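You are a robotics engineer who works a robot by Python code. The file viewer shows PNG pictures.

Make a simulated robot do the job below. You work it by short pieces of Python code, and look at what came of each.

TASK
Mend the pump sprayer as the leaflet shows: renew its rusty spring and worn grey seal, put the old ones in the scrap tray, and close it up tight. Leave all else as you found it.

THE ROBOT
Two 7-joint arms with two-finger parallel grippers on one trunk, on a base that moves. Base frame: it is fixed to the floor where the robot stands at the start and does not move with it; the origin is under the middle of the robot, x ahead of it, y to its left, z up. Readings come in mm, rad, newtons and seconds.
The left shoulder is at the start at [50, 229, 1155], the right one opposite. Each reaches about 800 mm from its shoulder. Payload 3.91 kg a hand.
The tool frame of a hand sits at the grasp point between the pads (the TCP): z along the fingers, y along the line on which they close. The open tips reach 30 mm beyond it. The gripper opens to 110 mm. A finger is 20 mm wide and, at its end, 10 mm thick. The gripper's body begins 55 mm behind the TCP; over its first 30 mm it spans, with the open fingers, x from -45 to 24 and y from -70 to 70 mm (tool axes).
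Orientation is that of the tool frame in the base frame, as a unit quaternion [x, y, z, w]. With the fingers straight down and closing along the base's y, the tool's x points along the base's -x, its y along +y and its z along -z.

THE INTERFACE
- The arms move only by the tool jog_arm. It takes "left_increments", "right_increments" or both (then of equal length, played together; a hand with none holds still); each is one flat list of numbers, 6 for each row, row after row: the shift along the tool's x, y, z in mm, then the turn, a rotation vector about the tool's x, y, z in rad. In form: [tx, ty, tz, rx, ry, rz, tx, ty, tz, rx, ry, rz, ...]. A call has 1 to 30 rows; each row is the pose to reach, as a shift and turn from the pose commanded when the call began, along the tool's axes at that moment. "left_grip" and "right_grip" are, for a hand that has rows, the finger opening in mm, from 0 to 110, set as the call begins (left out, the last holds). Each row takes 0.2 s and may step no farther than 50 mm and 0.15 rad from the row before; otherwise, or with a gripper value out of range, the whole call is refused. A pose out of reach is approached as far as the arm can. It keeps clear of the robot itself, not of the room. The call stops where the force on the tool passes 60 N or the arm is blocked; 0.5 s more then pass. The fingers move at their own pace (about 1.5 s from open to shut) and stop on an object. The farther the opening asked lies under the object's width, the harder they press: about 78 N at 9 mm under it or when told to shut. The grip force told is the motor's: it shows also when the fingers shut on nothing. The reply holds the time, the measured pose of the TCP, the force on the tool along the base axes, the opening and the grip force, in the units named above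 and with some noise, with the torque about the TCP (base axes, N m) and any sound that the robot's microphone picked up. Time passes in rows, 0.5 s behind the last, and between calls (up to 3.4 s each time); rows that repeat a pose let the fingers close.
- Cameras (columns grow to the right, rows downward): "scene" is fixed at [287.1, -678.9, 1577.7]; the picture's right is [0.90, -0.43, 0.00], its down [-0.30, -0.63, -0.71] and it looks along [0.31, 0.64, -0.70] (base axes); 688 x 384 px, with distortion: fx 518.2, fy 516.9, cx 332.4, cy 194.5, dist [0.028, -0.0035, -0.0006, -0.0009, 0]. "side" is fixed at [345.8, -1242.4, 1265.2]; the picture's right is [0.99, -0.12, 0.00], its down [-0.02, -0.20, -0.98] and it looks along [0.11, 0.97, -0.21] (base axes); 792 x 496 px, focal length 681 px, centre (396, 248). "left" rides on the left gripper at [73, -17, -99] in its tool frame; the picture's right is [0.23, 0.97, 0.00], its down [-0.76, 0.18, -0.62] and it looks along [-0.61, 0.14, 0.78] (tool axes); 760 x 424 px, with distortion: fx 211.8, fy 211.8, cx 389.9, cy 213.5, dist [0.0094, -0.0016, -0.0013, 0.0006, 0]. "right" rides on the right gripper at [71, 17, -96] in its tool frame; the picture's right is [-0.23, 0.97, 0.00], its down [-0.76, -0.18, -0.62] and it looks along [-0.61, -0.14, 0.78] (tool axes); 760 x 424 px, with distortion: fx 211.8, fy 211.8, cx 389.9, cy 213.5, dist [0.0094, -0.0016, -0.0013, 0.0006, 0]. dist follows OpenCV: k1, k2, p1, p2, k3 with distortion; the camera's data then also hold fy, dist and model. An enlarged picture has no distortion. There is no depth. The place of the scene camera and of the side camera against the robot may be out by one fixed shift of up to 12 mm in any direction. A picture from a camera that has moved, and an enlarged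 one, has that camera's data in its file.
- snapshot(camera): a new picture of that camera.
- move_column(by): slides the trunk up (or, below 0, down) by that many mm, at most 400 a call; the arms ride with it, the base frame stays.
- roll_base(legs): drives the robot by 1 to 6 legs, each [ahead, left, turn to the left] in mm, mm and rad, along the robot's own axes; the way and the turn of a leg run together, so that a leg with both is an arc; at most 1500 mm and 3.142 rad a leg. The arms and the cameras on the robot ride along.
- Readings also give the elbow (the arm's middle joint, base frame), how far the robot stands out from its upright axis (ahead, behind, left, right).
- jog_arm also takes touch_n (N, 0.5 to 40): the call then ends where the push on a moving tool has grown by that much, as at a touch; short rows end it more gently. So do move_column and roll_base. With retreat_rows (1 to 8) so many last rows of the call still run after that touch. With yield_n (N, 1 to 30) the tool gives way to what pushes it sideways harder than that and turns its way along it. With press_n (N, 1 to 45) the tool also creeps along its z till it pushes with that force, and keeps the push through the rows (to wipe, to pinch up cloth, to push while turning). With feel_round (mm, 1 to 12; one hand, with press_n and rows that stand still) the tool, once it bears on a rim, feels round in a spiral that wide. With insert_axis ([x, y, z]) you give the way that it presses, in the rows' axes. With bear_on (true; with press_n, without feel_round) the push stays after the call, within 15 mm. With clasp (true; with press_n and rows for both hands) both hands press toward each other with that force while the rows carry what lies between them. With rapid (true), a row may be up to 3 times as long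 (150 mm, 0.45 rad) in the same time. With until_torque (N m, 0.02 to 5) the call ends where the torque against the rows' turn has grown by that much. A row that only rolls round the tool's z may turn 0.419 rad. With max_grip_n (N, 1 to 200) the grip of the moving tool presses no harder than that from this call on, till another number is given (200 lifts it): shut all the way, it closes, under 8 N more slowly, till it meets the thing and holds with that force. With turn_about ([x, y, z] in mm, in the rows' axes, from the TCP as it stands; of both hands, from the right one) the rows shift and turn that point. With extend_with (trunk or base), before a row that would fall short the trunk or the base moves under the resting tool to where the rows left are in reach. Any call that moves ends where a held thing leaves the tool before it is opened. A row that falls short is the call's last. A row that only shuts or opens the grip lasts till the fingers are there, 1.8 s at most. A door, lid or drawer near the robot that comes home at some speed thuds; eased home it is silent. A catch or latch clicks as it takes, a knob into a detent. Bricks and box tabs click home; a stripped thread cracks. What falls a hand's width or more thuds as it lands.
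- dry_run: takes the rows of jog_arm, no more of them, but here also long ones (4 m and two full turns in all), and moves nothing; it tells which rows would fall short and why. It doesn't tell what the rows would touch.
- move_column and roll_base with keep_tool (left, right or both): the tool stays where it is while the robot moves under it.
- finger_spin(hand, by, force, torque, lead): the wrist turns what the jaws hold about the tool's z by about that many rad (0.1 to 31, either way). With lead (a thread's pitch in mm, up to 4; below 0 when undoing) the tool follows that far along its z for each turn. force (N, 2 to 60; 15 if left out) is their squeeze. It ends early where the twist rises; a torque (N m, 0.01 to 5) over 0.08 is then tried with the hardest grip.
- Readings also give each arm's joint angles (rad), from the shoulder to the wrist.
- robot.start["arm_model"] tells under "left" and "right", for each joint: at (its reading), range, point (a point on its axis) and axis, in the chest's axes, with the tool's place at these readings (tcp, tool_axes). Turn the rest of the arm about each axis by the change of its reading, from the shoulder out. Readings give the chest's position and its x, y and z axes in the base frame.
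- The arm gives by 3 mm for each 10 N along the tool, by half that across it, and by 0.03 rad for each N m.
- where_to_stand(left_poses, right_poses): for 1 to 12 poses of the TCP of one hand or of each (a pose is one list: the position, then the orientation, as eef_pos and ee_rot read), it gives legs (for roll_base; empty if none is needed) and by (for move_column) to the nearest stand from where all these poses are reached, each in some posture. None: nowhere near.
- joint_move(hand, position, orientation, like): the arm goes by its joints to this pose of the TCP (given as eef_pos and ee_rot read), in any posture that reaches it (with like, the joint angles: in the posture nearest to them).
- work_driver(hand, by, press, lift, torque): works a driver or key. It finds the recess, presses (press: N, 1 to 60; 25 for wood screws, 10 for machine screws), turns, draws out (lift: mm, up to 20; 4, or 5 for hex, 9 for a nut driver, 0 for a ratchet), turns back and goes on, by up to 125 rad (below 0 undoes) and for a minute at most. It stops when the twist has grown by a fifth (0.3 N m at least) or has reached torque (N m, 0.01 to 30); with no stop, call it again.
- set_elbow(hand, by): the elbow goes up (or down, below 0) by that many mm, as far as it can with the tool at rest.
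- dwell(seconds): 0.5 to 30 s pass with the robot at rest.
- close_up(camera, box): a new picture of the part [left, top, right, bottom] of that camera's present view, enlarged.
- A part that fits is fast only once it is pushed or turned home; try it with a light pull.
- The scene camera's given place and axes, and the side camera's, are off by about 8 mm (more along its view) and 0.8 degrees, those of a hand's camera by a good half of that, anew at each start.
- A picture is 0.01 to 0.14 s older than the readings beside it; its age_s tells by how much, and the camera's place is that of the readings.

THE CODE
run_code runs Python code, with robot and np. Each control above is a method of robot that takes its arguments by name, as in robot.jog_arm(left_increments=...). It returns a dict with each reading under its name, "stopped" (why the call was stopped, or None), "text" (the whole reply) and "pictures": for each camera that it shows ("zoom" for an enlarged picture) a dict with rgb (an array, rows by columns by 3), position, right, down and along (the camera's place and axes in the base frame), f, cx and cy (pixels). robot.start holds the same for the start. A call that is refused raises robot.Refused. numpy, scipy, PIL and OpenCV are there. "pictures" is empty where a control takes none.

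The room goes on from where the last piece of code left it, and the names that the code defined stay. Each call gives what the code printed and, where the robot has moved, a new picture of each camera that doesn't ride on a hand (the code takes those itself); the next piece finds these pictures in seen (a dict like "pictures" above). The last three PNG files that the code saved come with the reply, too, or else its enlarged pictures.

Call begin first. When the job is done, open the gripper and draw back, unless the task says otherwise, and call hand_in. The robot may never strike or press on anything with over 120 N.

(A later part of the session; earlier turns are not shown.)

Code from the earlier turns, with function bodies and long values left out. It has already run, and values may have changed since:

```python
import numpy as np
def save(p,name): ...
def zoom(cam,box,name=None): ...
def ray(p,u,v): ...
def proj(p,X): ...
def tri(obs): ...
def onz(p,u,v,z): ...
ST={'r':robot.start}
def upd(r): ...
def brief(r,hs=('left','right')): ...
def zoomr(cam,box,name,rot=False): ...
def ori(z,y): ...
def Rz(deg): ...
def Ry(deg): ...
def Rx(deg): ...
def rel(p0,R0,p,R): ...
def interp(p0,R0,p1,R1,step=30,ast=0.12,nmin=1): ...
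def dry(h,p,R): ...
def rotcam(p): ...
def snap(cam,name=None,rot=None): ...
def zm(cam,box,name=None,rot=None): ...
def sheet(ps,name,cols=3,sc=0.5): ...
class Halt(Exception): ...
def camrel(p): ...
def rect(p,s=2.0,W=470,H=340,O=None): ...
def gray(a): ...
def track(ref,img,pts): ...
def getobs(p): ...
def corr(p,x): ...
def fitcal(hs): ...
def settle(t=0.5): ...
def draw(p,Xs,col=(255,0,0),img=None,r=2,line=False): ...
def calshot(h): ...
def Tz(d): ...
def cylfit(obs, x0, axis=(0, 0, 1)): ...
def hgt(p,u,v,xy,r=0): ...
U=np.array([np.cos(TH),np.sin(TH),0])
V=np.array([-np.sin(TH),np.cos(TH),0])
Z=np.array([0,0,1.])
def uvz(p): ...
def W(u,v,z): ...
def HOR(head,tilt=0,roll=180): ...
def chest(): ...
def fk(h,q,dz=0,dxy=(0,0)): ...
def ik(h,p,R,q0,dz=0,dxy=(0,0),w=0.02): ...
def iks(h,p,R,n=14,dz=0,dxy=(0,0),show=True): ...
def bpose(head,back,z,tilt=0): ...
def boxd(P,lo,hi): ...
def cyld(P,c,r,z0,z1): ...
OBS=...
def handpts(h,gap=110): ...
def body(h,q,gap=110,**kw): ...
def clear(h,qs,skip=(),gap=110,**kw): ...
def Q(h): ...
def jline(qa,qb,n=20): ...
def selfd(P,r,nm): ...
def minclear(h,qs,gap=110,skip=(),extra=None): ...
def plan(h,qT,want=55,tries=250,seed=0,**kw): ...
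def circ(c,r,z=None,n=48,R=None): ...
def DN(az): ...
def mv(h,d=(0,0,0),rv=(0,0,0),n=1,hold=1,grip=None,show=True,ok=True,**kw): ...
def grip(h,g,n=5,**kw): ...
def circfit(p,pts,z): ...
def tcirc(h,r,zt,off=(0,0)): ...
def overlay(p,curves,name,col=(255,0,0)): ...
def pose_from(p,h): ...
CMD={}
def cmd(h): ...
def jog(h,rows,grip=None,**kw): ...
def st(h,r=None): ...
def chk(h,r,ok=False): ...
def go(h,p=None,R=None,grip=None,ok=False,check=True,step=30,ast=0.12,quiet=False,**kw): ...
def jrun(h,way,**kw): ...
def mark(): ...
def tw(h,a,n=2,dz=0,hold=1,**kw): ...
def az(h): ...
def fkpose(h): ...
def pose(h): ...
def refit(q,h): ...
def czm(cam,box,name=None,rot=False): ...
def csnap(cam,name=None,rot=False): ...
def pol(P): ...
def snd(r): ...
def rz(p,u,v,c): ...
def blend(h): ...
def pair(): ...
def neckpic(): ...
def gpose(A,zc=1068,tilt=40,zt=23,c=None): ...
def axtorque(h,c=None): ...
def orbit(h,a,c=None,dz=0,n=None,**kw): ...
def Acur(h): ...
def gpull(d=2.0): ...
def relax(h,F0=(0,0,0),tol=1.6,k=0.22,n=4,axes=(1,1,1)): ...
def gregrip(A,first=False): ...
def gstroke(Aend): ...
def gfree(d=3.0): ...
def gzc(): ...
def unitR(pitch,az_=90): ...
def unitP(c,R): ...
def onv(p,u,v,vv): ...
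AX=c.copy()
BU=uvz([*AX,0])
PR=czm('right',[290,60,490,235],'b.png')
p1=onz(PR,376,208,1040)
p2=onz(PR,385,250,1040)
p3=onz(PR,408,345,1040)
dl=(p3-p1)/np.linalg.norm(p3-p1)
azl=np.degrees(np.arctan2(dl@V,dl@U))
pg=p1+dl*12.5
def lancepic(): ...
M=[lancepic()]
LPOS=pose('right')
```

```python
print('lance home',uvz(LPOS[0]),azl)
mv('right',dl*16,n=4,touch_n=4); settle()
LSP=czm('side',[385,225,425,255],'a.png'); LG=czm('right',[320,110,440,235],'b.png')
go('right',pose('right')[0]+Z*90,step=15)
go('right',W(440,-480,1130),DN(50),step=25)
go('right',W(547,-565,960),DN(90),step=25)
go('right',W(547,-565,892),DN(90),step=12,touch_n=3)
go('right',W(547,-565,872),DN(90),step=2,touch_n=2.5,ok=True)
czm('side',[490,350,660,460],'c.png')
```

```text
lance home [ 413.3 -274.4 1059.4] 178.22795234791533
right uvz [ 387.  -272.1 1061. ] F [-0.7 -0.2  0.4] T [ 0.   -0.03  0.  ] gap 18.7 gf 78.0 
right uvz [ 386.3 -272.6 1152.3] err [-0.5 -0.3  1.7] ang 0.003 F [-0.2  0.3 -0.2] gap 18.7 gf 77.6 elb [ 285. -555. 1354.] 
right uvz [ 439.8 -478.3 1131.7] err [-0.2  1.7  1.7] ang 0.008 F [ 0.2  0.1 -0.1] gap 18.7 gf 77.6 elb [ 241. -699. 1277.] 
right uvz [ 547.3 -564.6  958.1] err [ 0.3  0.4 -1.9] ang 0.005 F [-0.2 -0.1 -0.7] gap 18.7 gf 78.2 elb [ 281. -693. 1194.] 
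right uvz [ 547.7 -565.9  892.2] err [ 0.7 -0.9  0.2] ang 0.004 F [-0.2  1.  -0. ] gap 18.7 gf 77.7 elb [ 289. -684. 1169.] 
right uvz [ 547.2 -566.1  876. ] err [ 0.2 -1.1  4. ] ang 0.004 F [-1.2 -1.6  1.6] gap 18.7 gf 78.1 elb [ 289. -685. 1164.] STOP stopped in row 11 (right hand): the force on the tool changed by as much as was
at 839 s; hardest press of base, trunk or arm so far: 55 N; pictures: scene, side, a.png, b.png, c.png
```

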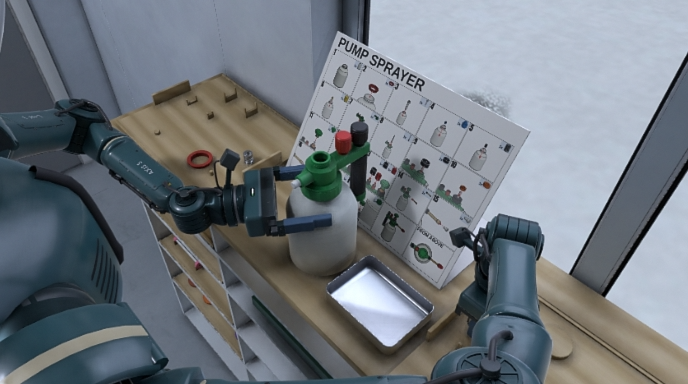

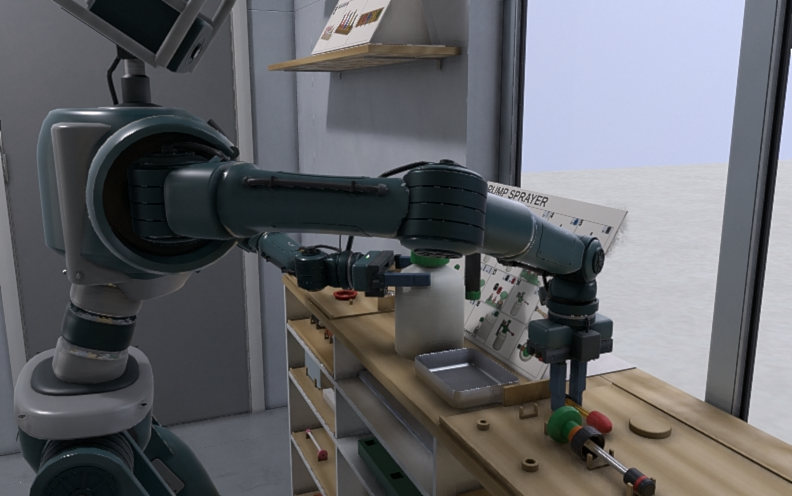

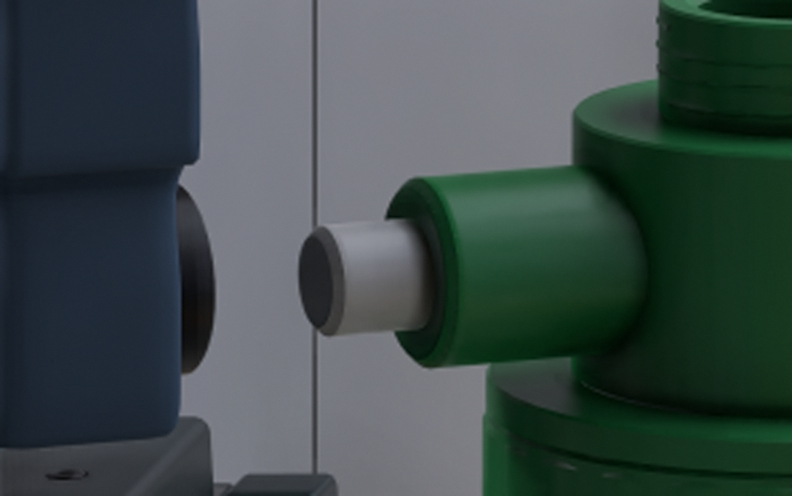

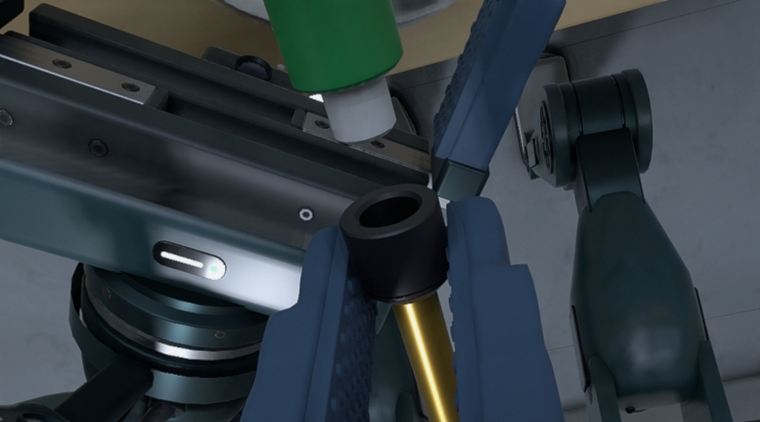

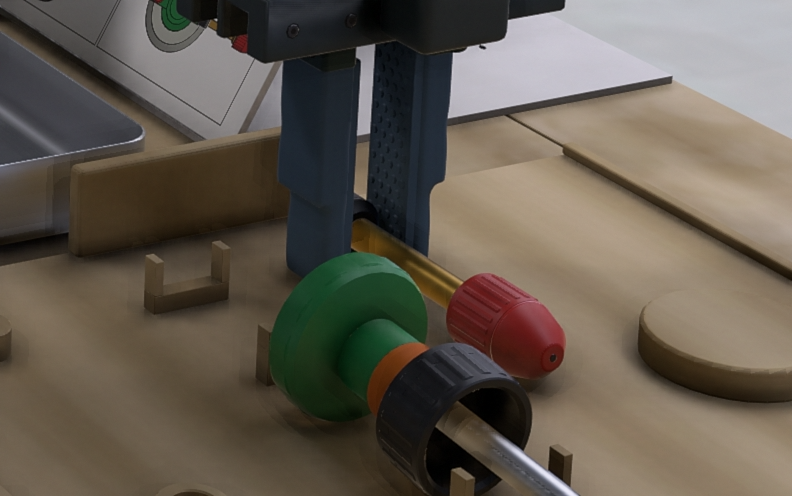

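```python
LLAY=pose('right')
grip('right',34,n=4); CMD.pop('right',None)
go('right',pose('right')[0]+Z*90,step=12)
czm('side',[490,350,660,460],'c.png')
go('right',W(480,-440,1150),DN(45),step=25,grip=64)
def headtest(lim=1.0):
    go('right',[*AX,1130],DN(-1),step=25,grip=64,quiet=True)
    go('right',[*AX,1061],DN(-1),step=10,touch_n=4)
    grip('right',30,n=6); settle(); relax('right')
    if ST['r']['left_mean force'][2]<10: mv('left',-Z*6,n=3,show=False); settle()
    st('left'); tot=0; T=[]
    for k in range(5):
        tw('right',0.025); settle(); tot+=0.025; T.append(ST['r']['right_wrist_torque'][2])
        if abs(T[-1])>lim: break
    print('twist',T)
    if abs(T[-1])>lim:
        tw('right',-tot); settle(); grip('right',64); CMD.pop('right',None); go('right',[*AX,1140],DN(-1),step=15); return False
    return True
AX=W(472.4,-274.6,0)[:2]; BU=uvz([*AX,0])
print(headtest())
PR=czm('right',[280,10,480,185],'b.png')
```

```text
right uvz [ 547.2 -565.   876.1] F [-0.  -0.1  1.6] T [ 0.03  0.01 -0.02] gap 33.6 gf 0.1 
right uvz [ 547.1 -564.1  965.5] err [-0.2  0.9 -0.6] ang 0.003 F [-0.4  0.1  0.4] gap 33.6 gf 0.1 elb [ 278. -691. 1198.] 
right uvz [ 480.2 -438.8 1149.7] err [ 0.2  1.2 -0.3] ang 0.005 F [ 0.2 -0.4 -0.3] gap 63.6 gf 0.1 elb [ 275. -654. 1294.] 
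right uvz [ 471.2 -275.4 1061.8] err [-1.2 -0.8  0.8] ang 0.002 F [ 0.3 -0.   0. ] gap 63.6 gf 0.2 elb [ 326. -537. 1292.] 
right uvz [ 471.1 -275.4 1061.8] F [0.4 0.8 0.1] T [-0.12  0.07 -0.03] gap 46.7 gf 77.7 
left uvz [ 458.3 -263.7  986.4] F [-3.6  1.8 13.7] T [-0.02  0.03 -0.02] gap 102.7 gf 70.0 
twist [-0.47, -0.85, -1.23]
right uvz [ 470.5 -276.  1063.7] F [ 0.4 -0.1  0.1] T [-0.02  0.01  0.04] gap 64.0 gf 0.1 
right uvz [ 470.3 -273.6 1139.1] err [-2.1  1.  -0.9] ang 0.006 F [ 0.3 -0.3  0.2] gap 64.0 gf 0.0 elb [ 314. -531. 1316.] 
False
at 865 s; hardest press of base, trunk or arm so far: 55 N; pictures: scene, side, c.png, b.png
```

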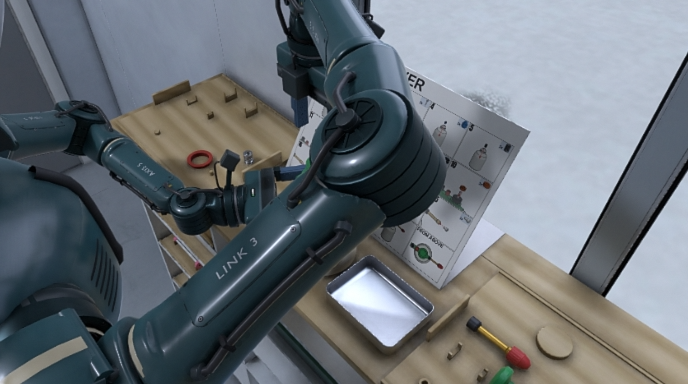

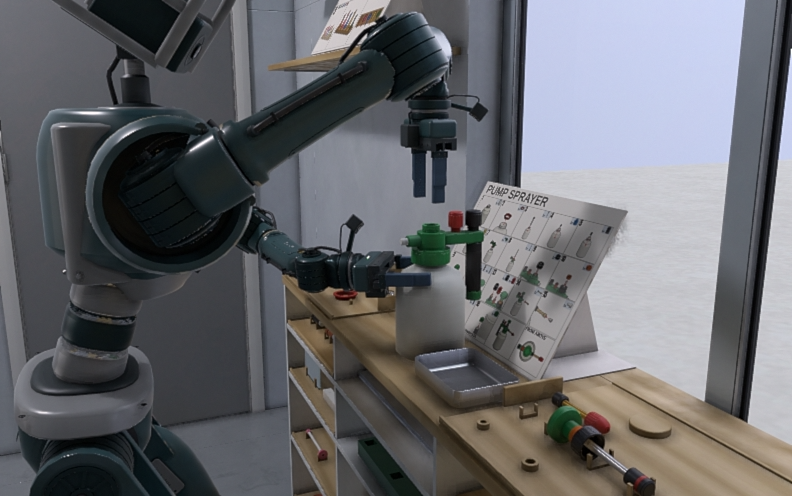

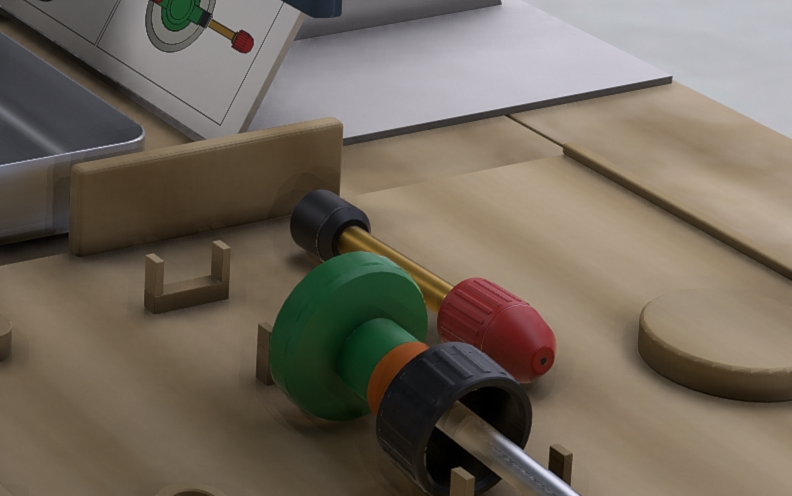

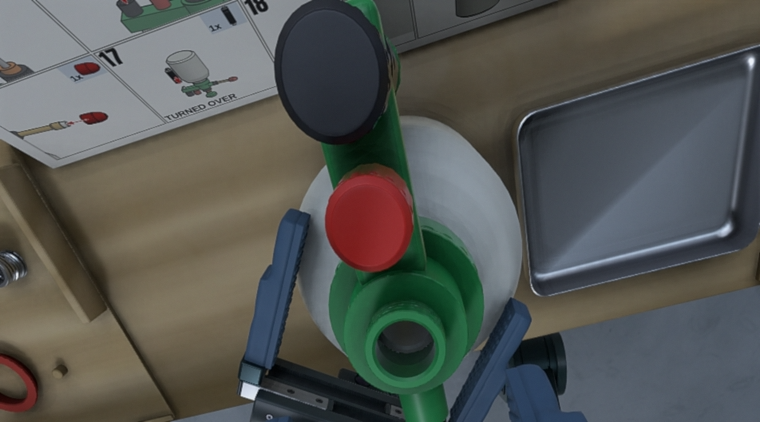

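```python
pb_=circfit(PR,[(275,68),(389,68),(332,0),(334,141)],1083); print('black',pb_,uvz([*pb_[0][:2],0])); print('red',uvz(onz(PR,369,222,1086)),'boss',uvz(onz(PR,406,350,1068)))
HC=onz(PR,331,72,1086)[:2]; print(uvz([*HC,0]))
OBS['head']=lambda P:np.minimum.reduce([cyld(P,BU,26,1000,1072),boxd(P,[BU[0]-58,BU[1]-12,1027],[BU[0],BU[1]+12,1055]),boxd(P,[BU[0],BU[1]-17,930],[BU[0]+95,BU[1]+15,1090])])
OBS['parts']=lambda P:boxd(P,[460,-800,840],[565,-545,897])
def hpose(c,z,head,zt): 
    R=HOR(head); return np.array([*c,z])-zt*R.apply([0,0,1]),R
for hd in(60,75,90):
    print(hd); o=iks('right',*hpose(HC,1014,hd,18),n=6)
    if o: print(clear('right',o[0][1],gap=40))
print('put'); 
for hd in(0,20):
    o=iks('right',*hpose(W(600,-790,0)[:2],930,hd,18),n=6)
print(Q('right'))
```

```text
black (array([ 610. , -109.3,   13.9]), np.float64(0.3)) [ 554.3 -277.1    0. ]
red [ 520.9 -276.7 1086. ] boss [ 474.  -275.5 1068. ]
[ 554.9 -277.3    0. ]
60
  k 3 margin 0.8 [ 0.84  0.69 -1.06  1.71 -0.85  0.2  -1.25] elb [ 241. -672. 1005.]
  k 1 margin 0.8 [ 0.93  0.72 -1.19  1.71 -0.44  0.16 -1.6 ] elb [ 248. -680. 1024.]
  k 5 margin 0.8 [ 0.52  0.42 -0.53  1.71 -1.55  0.58 -0.87] elb [ 205. -604.  922.]
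  k 0 margin 0.78 [ 1.37  0.75 -1.79  1.71 -1.91 -0.33  0.13] elb [ 282. -686. 1113.]
{'leaflet': (70, 'hand'), 'bottle': (-25, 'hand'), 'head': (-26, 'hand')}
75
  k 1 margin 1.03 [ 1.13  0.69 -1.38  1.48 -0.11  0.55 -1.82] elb [ 275. -672. 1059.]
  k 3 margin 0.93 [ 0.75  0.52 -0.76  1.48 -0.93  0.74 -1.3 ] elb [ 246. -631.  972.]
  k 5 margin 0.7 [ 0.59  0.3  -0.39  1.48 -1.33  0.99 -1.14] elb [ 229. -572.  926.]
  k 0 margin 0.39 [ 1.64  0.61 -2.17  1.48 -2.24 -0.72  0.65] elb [ 312. -652. 1170.]
{'leaflet': (49, 'hand'), 'bottle': (-4, 'hand'), 'head': (-20, 'hand'), 'parts': (78, 'fore')}
90
  k 1 margin 0.98 [ 1.29  0.57 -1.59  1.18  0.01  0.96 -1.87] elb [ 308. -640. 1089.]
  k 0 margin 0.84 [ 0.9   0.44 -0.83  1.18 -0.75  1.1  -1.46] elb [ 281. -608.  997.]
  k 3 margin 0.72 [ 0.79  0.32 -0.54  1.18 -1.05  1.23 -1.34] elb [ 272. -575.  967.]
  k 5 margin 0.61 [ 0.74  0.21 -0.34  1.18 -1.24  1.35 -1.29] elb [ 267. -545.  951.]
  k 2 margin 0.0 [ 1.76 -0.35  2.57  1.18  2.15  1.92 -2.35] elb [ 341. -392. 1204.]
{'leaflet': (25, 'hand'), 'bottle': (13, 'hand'), 'head': (-25, 'hand'), 'parts': (79, 'fore')}
put
  k 3 margin 1.05 [ 0.19  0.65  0.21  1.27 -1.18  0.35 -1.38] elb [ 113. -678.  927.]
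  k 4 margin 0.95 [ 0.22  0.55  0.33  1.27 -1.39  0.45 -1.3 ] elb [ 124. -655.  913.]
  k 5 margin 0.86 [ 0.27  0.45  0.45  1.27 -1.55  0.56 -1.28] elb [ 138. -632.  904.]
  k 0 margin 0.49 [ 1.33  1.22 -2.07  1.27 -1.4  -0.72 -0.01] elb [ 164. -773. 1125.]
  k 2 margin 0.35 [ 0.96  0.    1.56  1.27 -2.51  1.32 -1.73] elb [ 303. -508.  988.]
  k 4 margin 0.86 [ 0.42  0.65  0.32  0.9  -1.16  0.96 -1.58] elb [ 164. -682.  951.]
  k 5 margin 0.86 [ 0.48  0.55  0.54  0.9  -1.42  1.08 -1.54] elb [ 183. -658.  942.]
  k 3 margin 0.86 [ 0.44  0.62  0.4   0.9  -1.25  1.   -1.56] elb [ 170. -673.  947.]
  k 1 margin 0.73 [ 0.8   1.14 -1.22  0.9   0.53  0.79 -2.27] elb [ 156. -762. 1067.]
  k 2 margin 0.5 [ 0.87  0.29  1.35  0.9  -2.35  1.51 -1.69] elb [ 273. -595.  979.]
  k 0 margin 0.33 [ 1.35  1.1  -2.24  0.9  -1.96 -0.97  0.66] elb [ 194. -758. 1118.]
[ 2.117  0.201 -1.829  1.354 -1.023  1.56   1.094]
at 865 s; hardest press of base, trunk or arm so far: 55 N; pictures: none, as the robot has not moved
```

```python
def hpose(c,z,head,zt,tilt=30): 
    R=HOR(head,tilt); return np.array([*c,z])-zt*R.apply([0,0,1]),R
HC=W(553.5,-277,0)[:2]
p,R=hpose(HC,1007,85,95)
qT=ik('right',p,R,np.array([1.5,0.65,-1.4,1.5,-1.0,1.1,-0.9]))[0]; print(qT.round(2),clear('right',qT,gap=40))
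grip('right',40,n=3)
way,vio=plan('right',qT,gap=40,want=45); print(vio,np.round(way,2))
if vio<12:
    jrun('right',way)
    go('right',*hpose(HC,1007,85,55),step=10,touch_n=3)
    PR=czm('right',[280,60,500,235]); overlay(PR,[circ(HC,14,1007),circ(HC,14,1030),circ(HC,14,1086),circ(HC,15,931)],'a.png')
```

```text
[ 1.36  0.76 -1.3   1.44 -0.88  1.02 -1.05] {'leaflet': (70, 'hand'), 'bottle': (44, 'hand'), 'head': (35, 'hand')}
right uvz [ 471.4 -273.7 1139. ] F [-0.  -0.1  0. ] T [ 0.   -0.02 -0.03] gap 39.8 gf 0.1 
0.0 [[ 2.2   0.35 -1.82  1.26 -0.9   1.59  0.74]
 [ 2.02  0.36 -1.3   1.25 -0.53  0.72 -0.32]
 [ 1.36  0.76 -1.3   1.44 -0.88  1.02 -1.05]]
right uvz [ 545.5 -358.  1056.5] q [ 1.4   0.76 -1.34  1.44 -0.85  1.   -1.05] elb [ 284. -688. 1128.]
right uvz [ 549.6 -323.8 1033.5] err [ 0.3  0.7 -1. ] ang 0.006 F [-0.2 -0.   0.2] gap 39.8 gf 0.0 elb [ 298. -670. 1112.]
at 876 s; hardest press of base, trunk or arm so far: 55 N; pictures: scene, side, a.png
```

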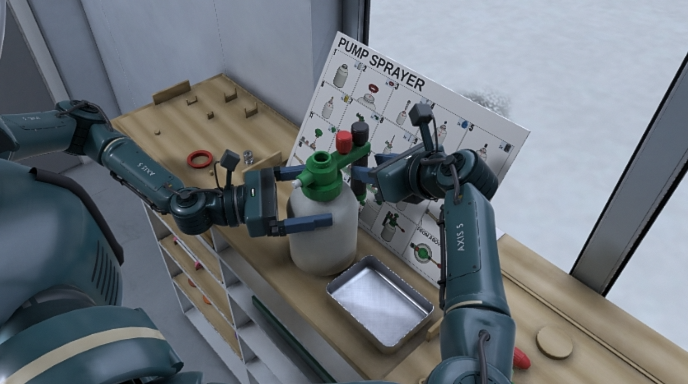

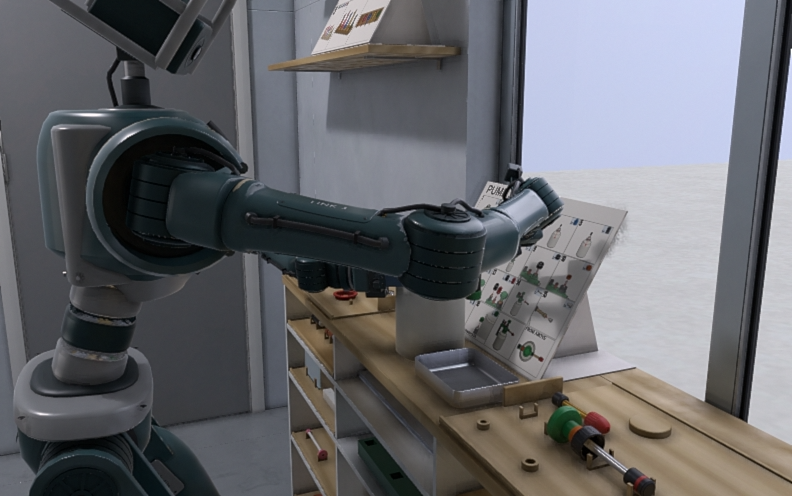

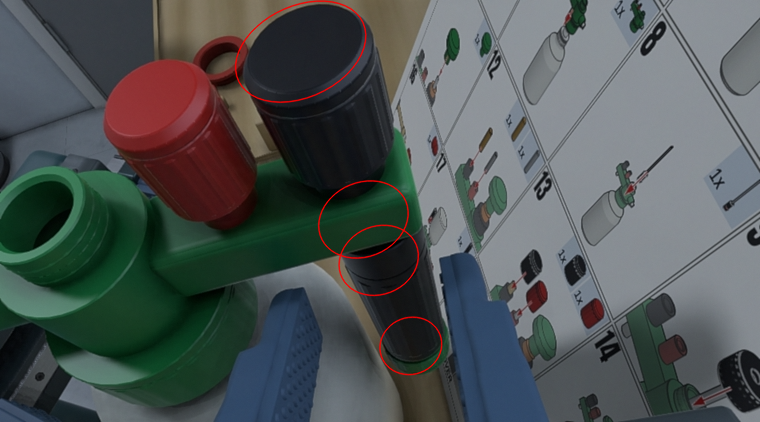

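```python
HC=W(555.3,-277,0)[:2]
go('right',*hpose(HC,1007,85,20),step=6,touch_n=3)
grip('right',14,n=6); settle(); print(relax('right')); st('left')
HPOS=pose('right'); HPIC=czm('right',[280,60,500,235],'a.png')
for k in range(9):
    r=mv('right',-Z*1.5,n=2,show=False); settle(); st('right'); f=ST['r']['right_mean force'][2]
    if f>26 or 'heard' in r or (k>3 and f<2): break
st('left'); czm('scene',[310,110,410,220],'b.png')
```

```text
right uvz [ 553.6 -295.4 1018.3] err [-0.1 -1.1  1.3] ang 0.003 F [0.1 0.1 0. ] gap 39.8 gf 0.1 elb [ 309. -649. 1107.] 
right uvz [ 555.1 -295.6 1018.3] F [2.7 0.  0.1] T [ 0.01 -0.01 -0.05] gap 26.5 gf 77.8 
[ 0.4 -1.7 -0.2]
left uvz [ 458.3 -264.2  987.8] F [-0.9 -0.1 13.4] T [-0.17 -0.09  0.06] gap 102.6 gf 70.0 
right uvz [ 554.6 -294.8 1019.1] F [ 0.4 -1.6 -0. ] T [ 0.   -0.03 -0.02] gap 26.5 gf 78.3 
right uvz [ 554.7 -294.7 1019.1] F [ 0.3 -2.   4. ] T [-0.03 -0.01 -0.02] gap 26.5 gf 77.9 
right uvz [ 554.9 -294.7 1018.7] F [ 1.9 -0.8  7. ] T [-0.1  0.1  0. ] gap 26.5 gf 77.9 
right uvz [ 554.9 -294.6 1018.7] F [ 1.7 -0.8  9. ] T [-0.08  0.12 -0.01] gap 26.5 gf 78.5 
  >> heard pop
right uvz [ 555.8 -294.  1009.3] F [-0.5 -0.5 -0.3] T [ 0.02 -0.02  0.02] gap 26.5 gf 78.2 
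left uvz [ 458.3 -264.1  987.8] F [-0.7 -0.1 13.3] T [-0.13 -0.06  0.08] gap 102.5 gf 69.6
at 891 s; hardest press of base, trunk or arm so far: 55 N; pictures: scene, side, a.png, b.png
```

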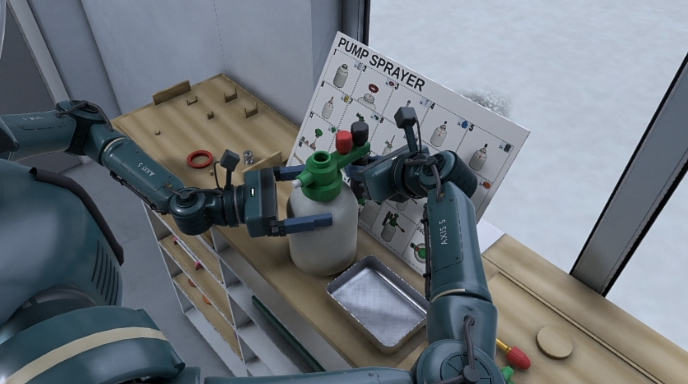

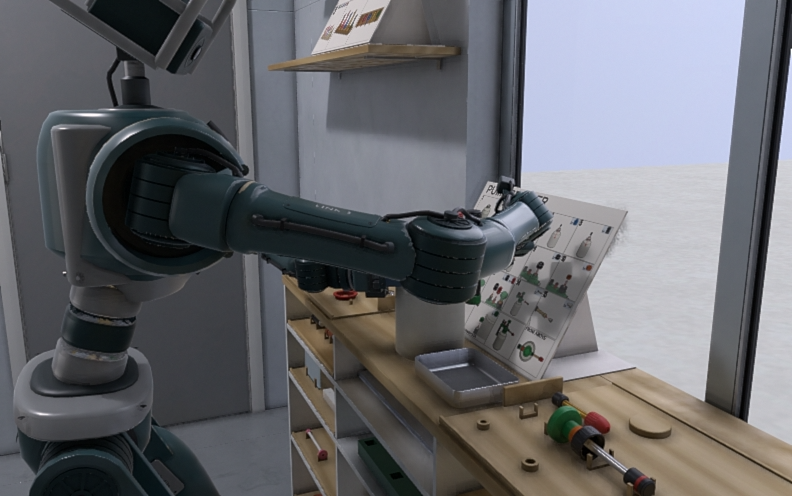

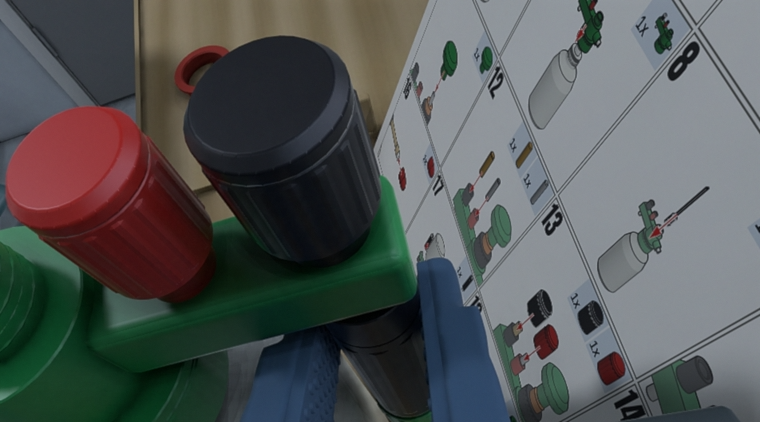

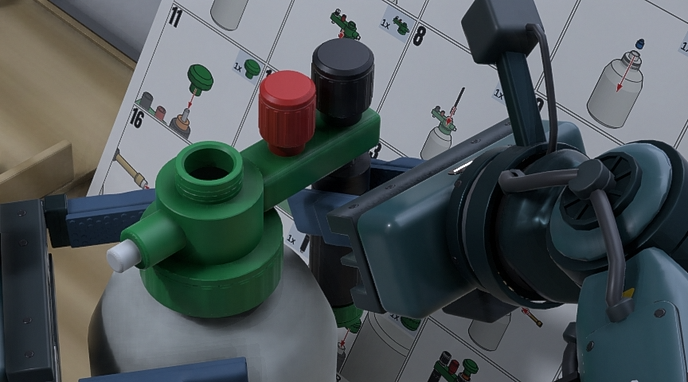

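```python
mv('right',-Z*7,n=4,touch_n=3); settle()
czm('left',[300,50,380,130],'a.png')
r=mv('right',-V*12+U*2,n=6,touch_n=2.5); settle()
if not r['stopped']:
    mv('right',-V*60,n=6,touch_n=3); settle()
    czm('left',[300,50,380,130],'b.png')
print(uvz(HPOS[0]))
```

```text
right uvz [ 555.9 -294.5 1001.9] F [-0.6  0.8  0.1] T [ 0.02 -0.01  0.03] gap 26.5 gf 77.7 
right uvz [ 557.4 -307.1 1004.2] F [-0.  -0.1 -0.5] T [-0.02 -0.    0.02] gap 26.5 gf 78.2 
right uvz [ 557.2 -365.8 1003.4] F [-0.4 -0.4  0.1] T [-0.01 -0.04  0.  ] gap 26.5 gf 78.1 
[ 554.5 -295.3 1018.4]
at 898 s; hardest press of base, trunk or arm so far: 55 N; pictures: scene, side, a.png, b.png
```

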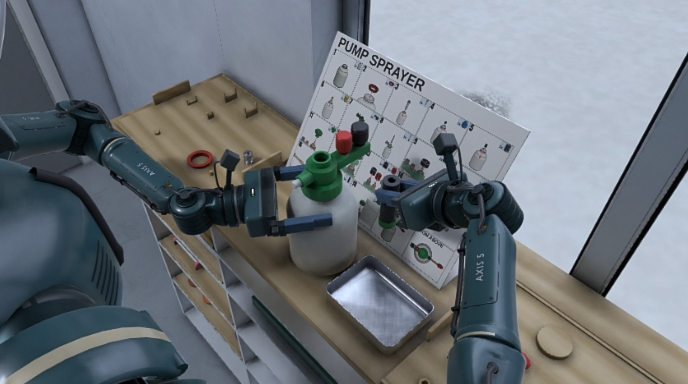

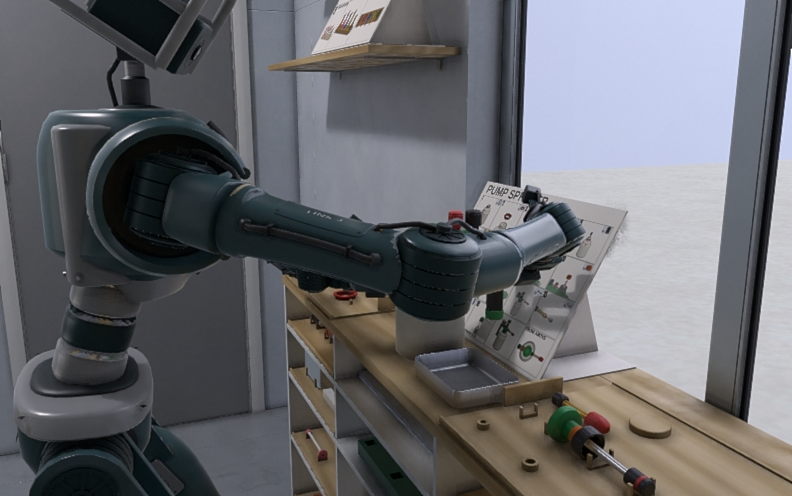

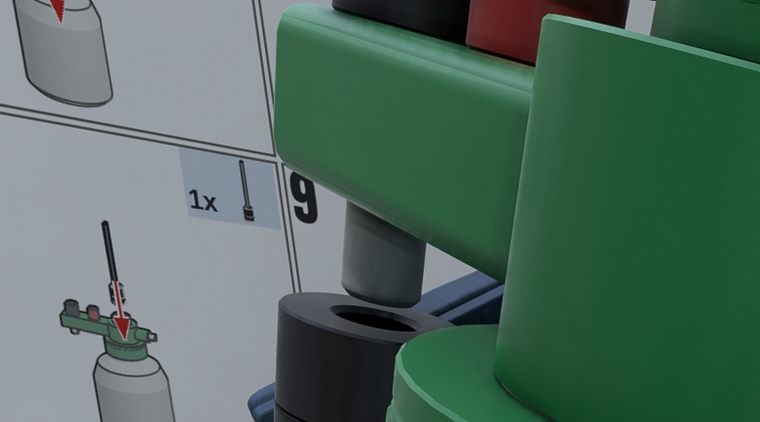

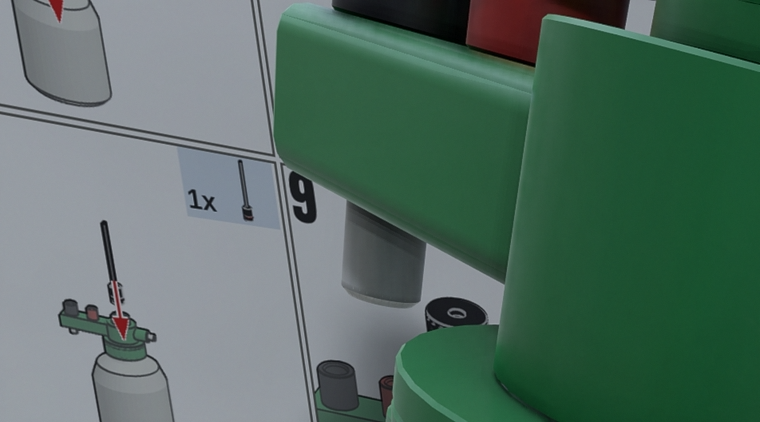

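```python
go('right',*hpose(W(540,-400,0)[:2],1050,80,20),step=20)
go('right',*hpose(W(560,-650,0)[:2],1040,35,20),step=25)
HS=W(605,-785,0)[:2]
go('right',*hpose(HS,1000,10,20),step=25)
print(Q('right'),clear('right',Q('right'),gap=30))
go('right',*hpose(HS,938,10,20),step=12,touch_n=3)
go('right',*hpose(HS,915,10,20),step=2,touch_n=2.5,ok=True)
czm('side',[600,330,792,496],'a.png')
```

```text
right uvz [ 535.7 -417.  1060.4] err [-1.3  0.1  0.4] ang 0.006 F [ 0.2 -0.2 -0.2] gap 26.5 gf 78.1 elb [ 247. -722. 1123.] 
right uvz [ 546.4 -661.2 1048.1] err [ 0.6 -1.3 -1.9] ang 0.004 F [-0.3 -0.3 -0.2] gap 26.5 gf 77.6 elb [ 116. -793. 1146.] 
right uvz [ 586.6 -787.3 1009.7] err [-1.3  0.7 -0.3] ang 0.002 F [ 0.   0.1 -0.7] gap 26.5 gf 77.9 elb [ 126. -786. 1137.] 
[ 1.203  1.356 -1.316  1.332 -1.19   0.45  -0.496] {}
right uvz [ 588.9 -787.5  946.9] err [ 0.9  0.5 -1.1] ang 0.002 F [-0.2 -0.3 -0.2] gap 26.5 gf 77.8 elb [ 139. -779. 1120.] 
right uvz [ 589.7 -786.8  934.2] err [1.8 1.2 9.2] ang 0.002 F [-0.  -0.5  1.6] gap 26.5 gf 78.1 elb [ 142. -776. 1114.] STOP stopped in row 9 (right hand): the force on the tool changed by as much as was a
at 912 s; hardest press of base, trunk or arm so far: 55 N; pictures: scene, side, a.png
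```

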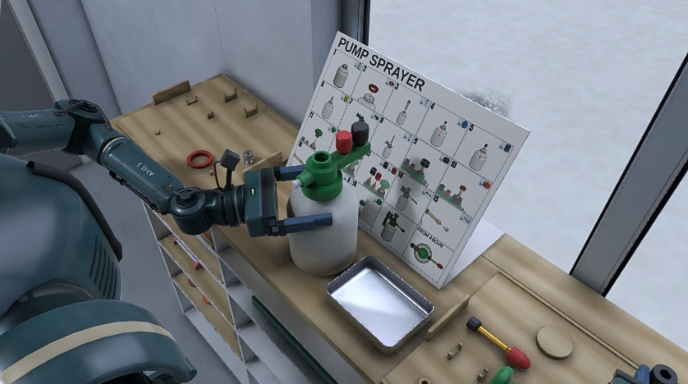

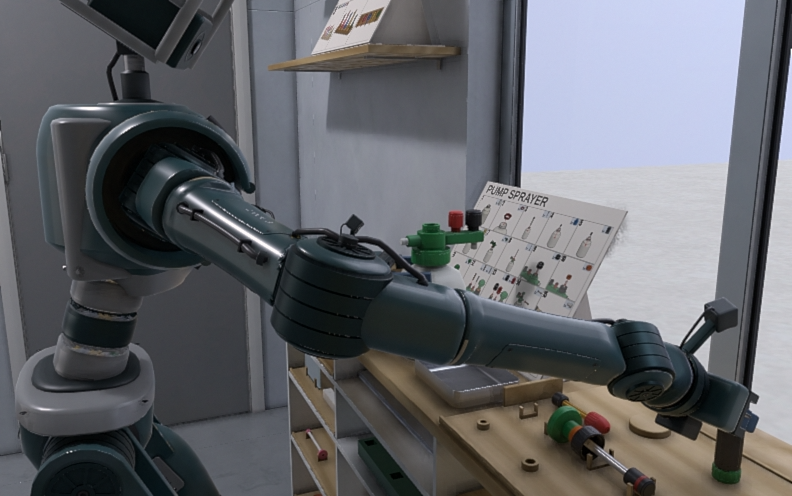

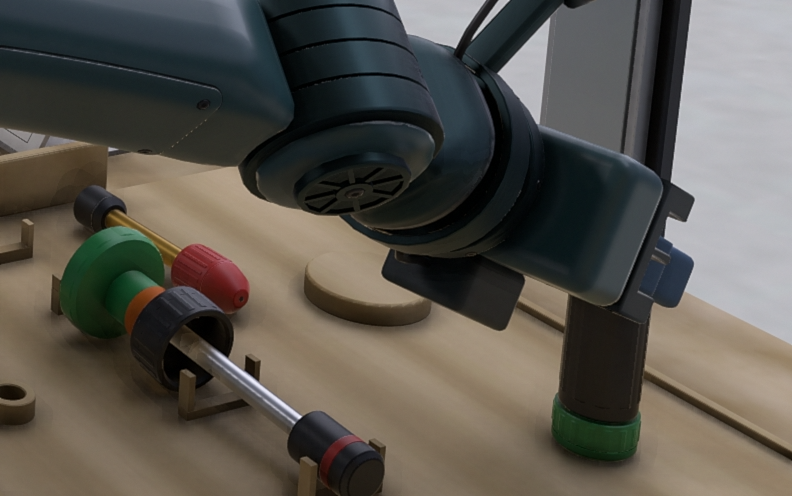

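```python
HLAY=pose('right'); HLAYPIC=czm('right',[280,60,500,235])
grip('right',46,n=5); CMD.pop('right',None)
t,R=pose('right'); go('right',t-65*R.apply([0,0,1]),R,step=10)
czm('side',[600,330,792,496],'a.png')
OBS['handle']=lambda P:cyld(P,[606,-785],16,840,948)
OBS['head']=lambda P:np.minimum.reduce([cyld(P,BU,26,1000,1072),boxd(P,[BU[0]-58,BU[1]-12,1027],[BU[0],BU[1]+12,1055]),boxd(P,[BU[0],BU[1]-17,1015],[BU[0]+95,BU[1]+15,1090])])
go('right',pose('right')[0]+Z*110-U*20,R,step=25)
QABOVE=ik('right',np.array([*AX,1160]),DN(-1),np.array([2.117,0.201,-1.829,1.354,-1.023,1.56,1.094]))[0]
way,vio=plan('right',QABOVE,gap=46,want=50); print(vio)
if vio<10:
    jrun('right',way); print(headtest())
```

```text
right uvz [ 589.3 -787.7  933.5] F [-0.1  0.1  0.2] T [0.02 0.02 0.02] gap 46.5 gf 0.0 
right uvz [ 533.1 -797.1  966.1] err [-0.7  0.4  0.2] ang 0.002 F [ 0.1 -0.1 -0.1] gap 46.5 gf 0.2 elb [  88. -796. 1149.] 
right uvz [ 511.5 -796.7 1075.6] err [-1.6  0.4 -0.5] ang 0.0 F [ 0.3 -0.3 -0. ] gap 46.5 gf 0.1 elb [  49. -800. 1181.] 
0.0
right uvz [ 472.9 -274.5 1160.9] q [ 2.13  0.19 -1.8   1.31 -1.02  1.61  1.08] elb [ 314. -528. 1327.]
right uvz [ 470.2 -274.5 1060.2] err [-2.2  0.1 -0.8] ang 0.004 F [0.1 0.3 0.2] gap 64.3 gf 0.0 elb [ 332. -539. 1286.] 
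right uvz [ 471.2 -275.3 1059.1] F [-0.  -1.7 -0.2] T [-0.06 -0.01  0.03] gap 47.0 gf 77.7 
left uvz [ 459.  -264.1  988.3] F [-3.   3.4 16.7] T [-0.18  0.04 -0.06] gap 102.1 gf 64.7 
twist [-0.4, -0.8, -1.3]
right uvz [ 470.7 -275.5 1058.2] F [ 0.4 -0.2 -0.2] T [ 0.01 -0.02 -0.02] gap 63.8 gf 0.1 
right uvz [ 472.4 -276.2 1141. ] err [ 0.  -1.6  1. ] ang 0.003 F [ 0.  -0.3 -0.2] gap 63.8 gf 0.1 elb [ 318. -532. 1321.] 
False
at 947 s; hardest press of base, trunk or arm so far: 55 N; pictures: scene, side, a.png
```

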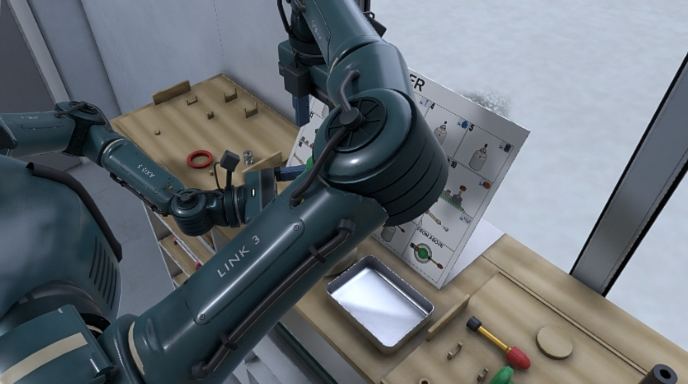

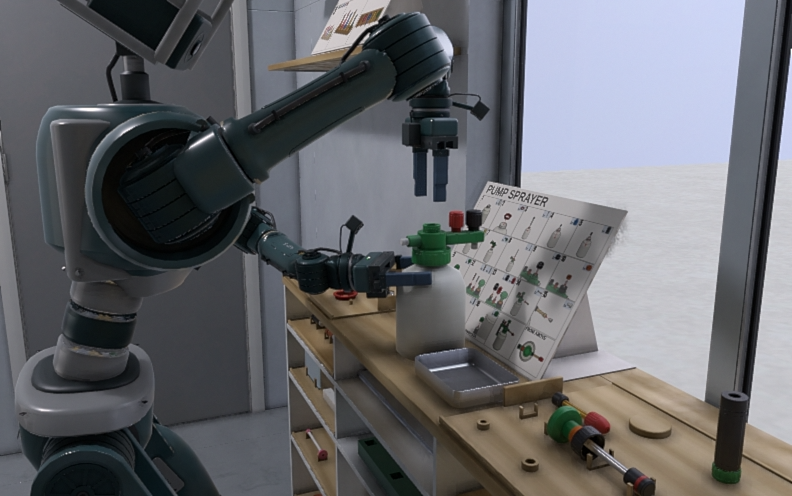

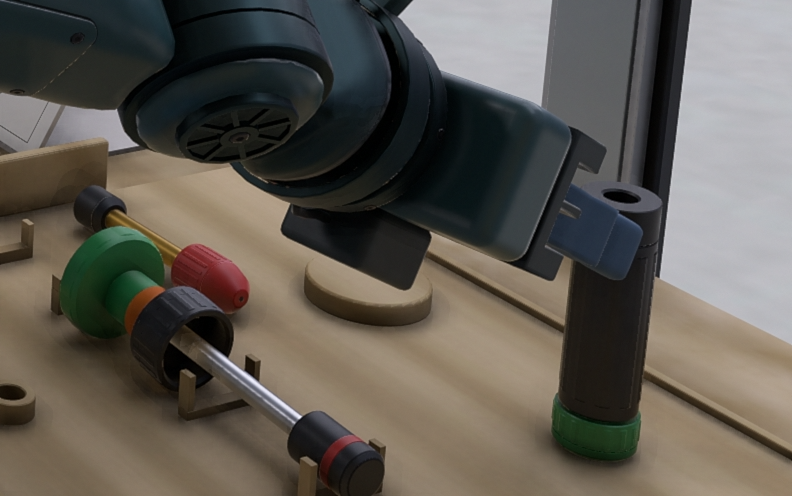

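```python
go('right',W(553,-277,1150),DN(-1),grip=44)
PR=czm('right',[300,90,470,225],'a.png')
```

```text
right uvz [ 551.2 -275.5 1149. ] err [-1.8  1.5 -1. ] ang 0.005 F [-0.   0.2  0.1] gap 44.1 gf 0.0 elb [ 332. -473. 1294.]
at 948 s; hardest press of base, trunk or arm so far: 55 N; pictures: scene, side, a.png
```

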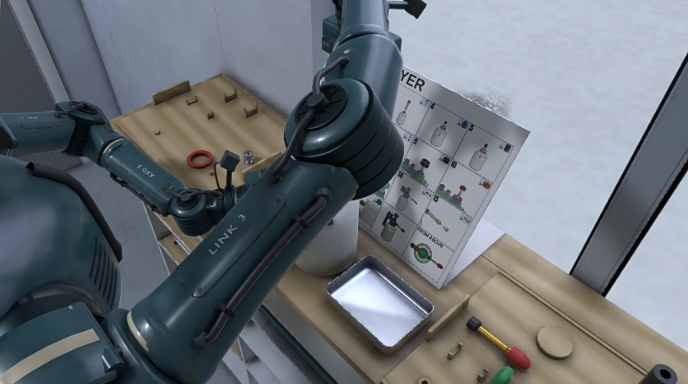

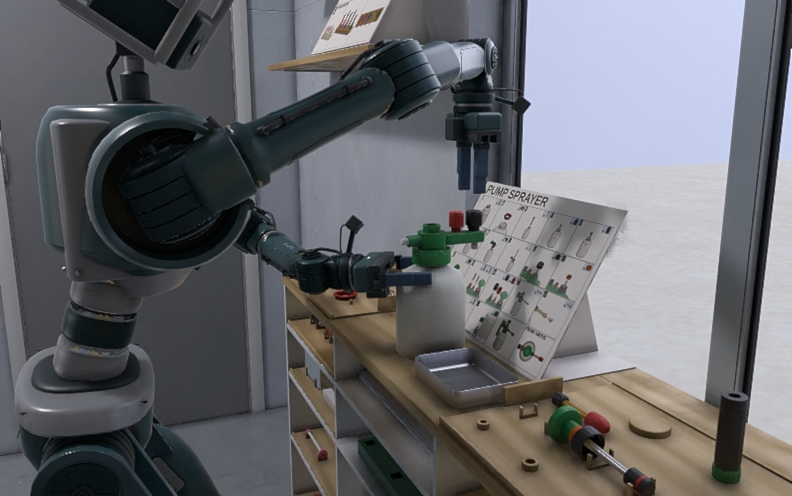

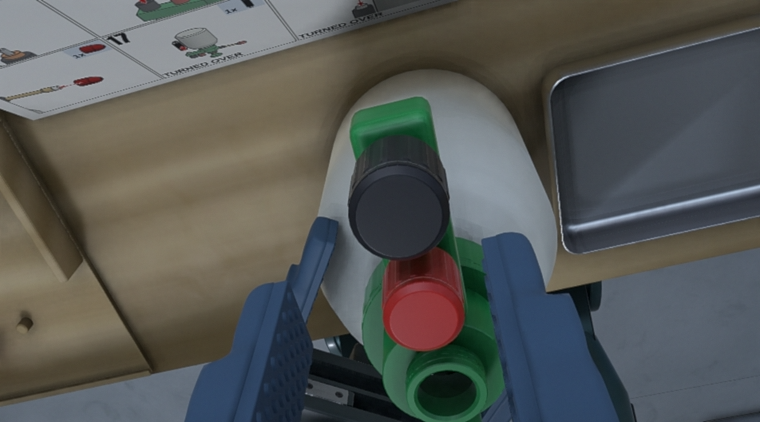

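```python
BK=onz(PR,399,216,1086)[:2]; RD=onz(PR,423,318,1086)[:2]; print(uvz([*BK,0]),uvz([*RD,0]),uvz(onz(PR,447,394,1068)))
go('right',[*BK,1097],DN(-1),step=8,touch_n=3)
grip('right',14,n=6); settle(); print(relax('right')); st('left')
BPOS=pose('right'); BPIC=czm('right',[300,90,470,235],'a.png')
def pulloff(h,d,step=1.5,n=10,fmax=24):
    for k in range(n):
        r=mv(h,np.asarray(d)*step,n=2,show=False); settle(); st(h); f=-np.array(ST['r'][h+'_mean force'])@d
        if 'heard' in r or (k>3 and f<1.5): return True
        if f>fmax: return False
    return False
print(pulloff('right',Z)); st('left')
czm('side',[440,185,500,250],'b.png')
```

```text
[ 554.8 -278.2    0. ] [ 521.  -277.3    0. ] [ 475.2 -276.6 1068. ]
right uvz [ 557.4 -278.1 1096.5] err [ 2.6  0.1 -0.5] ang 0.005 F [ 0.  -0.3 -0.2] gap 44.1 gf 0.1 elb [ 341. -483. 1274.] 
right uvz [ 557.9 -278.1 1096.8] F [ 0.2 -1.3  0.4] T [ 0.02 -0.02 -0.03] gap 26.7 gf 77.9 
[1.1 0.9 0.6]
left uvz [ 459.7 -265.1  987.6] F [-1.  -0.2 15.6] T [-0.21 -0.    0.01] gap 102.1 gf 64.4 
right uvz [ 557.2 -278.5 1096.7] F [-0.   1.2 -4.1] T [ 0.06 -0.04 -0.09] gap 26.7 gf 77.7 
  >> heard pop
right uvz [ 558.4 -279.2 1100.8] F [ 0.   0.1 -0.2] T [ 0.05 -0.04 -0.03] gap 26.7 gf 78.3 
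True
left uvz [ 460.1 -265.5  988. ] F [-0.6  0.5 14.8] T [-0.25 -0.01 -0.07] gap 102.1 gf 64.4
at 958 s; hardest press of base, trunk or arm so far: 55 N; pictures: scene, side, a.png, b.png
```

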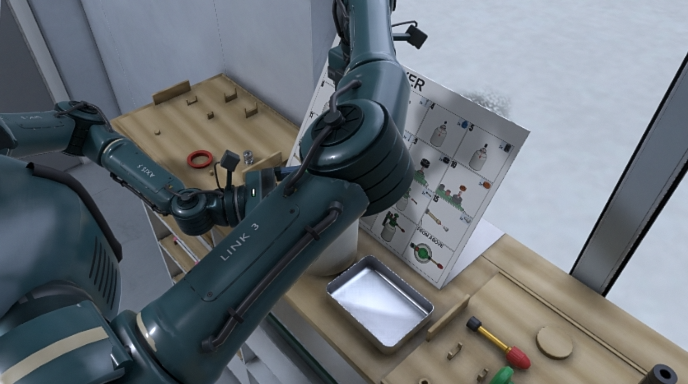

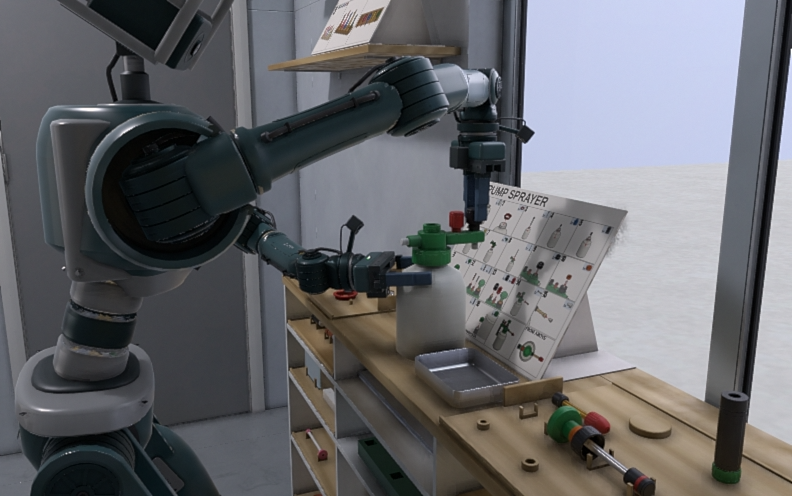

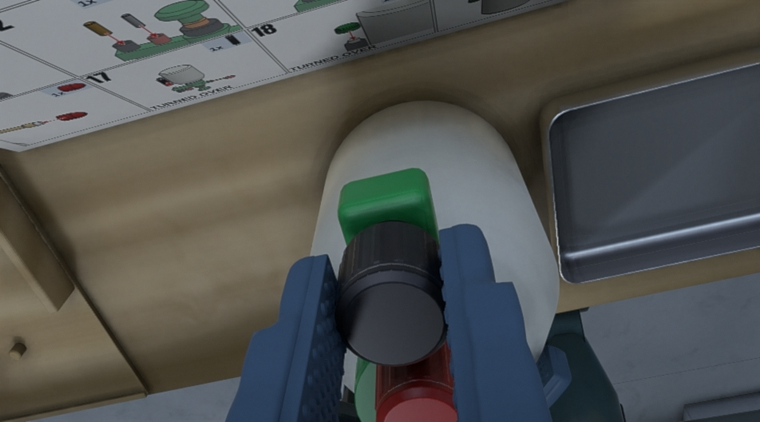

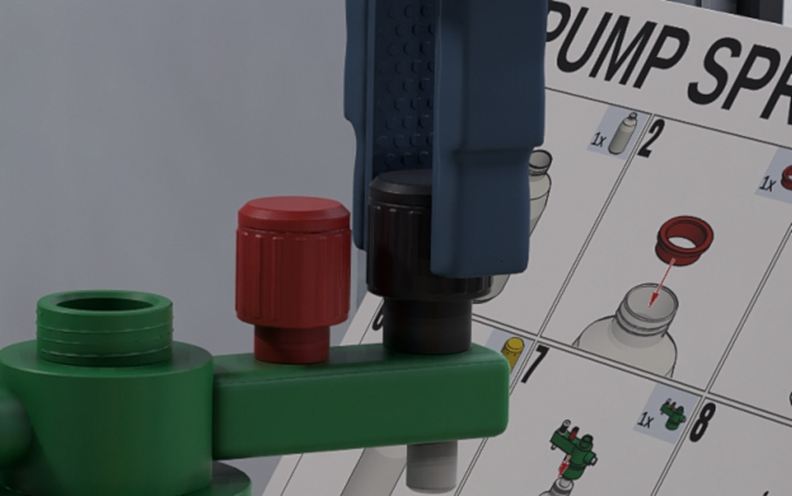

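```python
mv('right',Z*32,n=8,touch_n=3); settle()
czm('side',[440,175,500,250],'a.png')
go('right',pose('right')[0]+Z*25-U*30,step=15)
go('right',W(470,-480,1100),DN(45),step=25)
BS=W(412,-622,0)[:2]
go('right',[*BS,930],DN(90),step=25)
PR=czm('right',[280,60,500,235],'b.png')
```

```text
right uvz [ 557.6 -279.6 1133.3] F [-0.7 -0.1  0.7] T [-0.02  0.01  0.  ] gap 26.7 gf 78.0 
right uvz [ 528.9 -281.  1158.2] err [ 1.2 -1.5  0.1] ang 0.009 F [0.  0.2 0.1] gap 26.7 gf 78.5 elb [ 323. -494. 1310.] 
right uvz [ 467.9 -480.5 1102.8] err [-2.1 -0.5  2.8] ang 0.006 F [-0.3 -0.1 -0.1] gap 26.7 gf 78.1 elb [ 257. -690. 1272.] 
right uvz [ 412.7 -620.7  926.2] err [ 0.7  1.3 -3.8] ang 0.004 F [-0.1 -0.  -0.1] gap 26.7 gf 78.3 elb [ 166. -776. 1186.]
at 968 s; hardest press of base, trunk or arm so far: 55 N; pictures: scene, side, a.png, b.png
```

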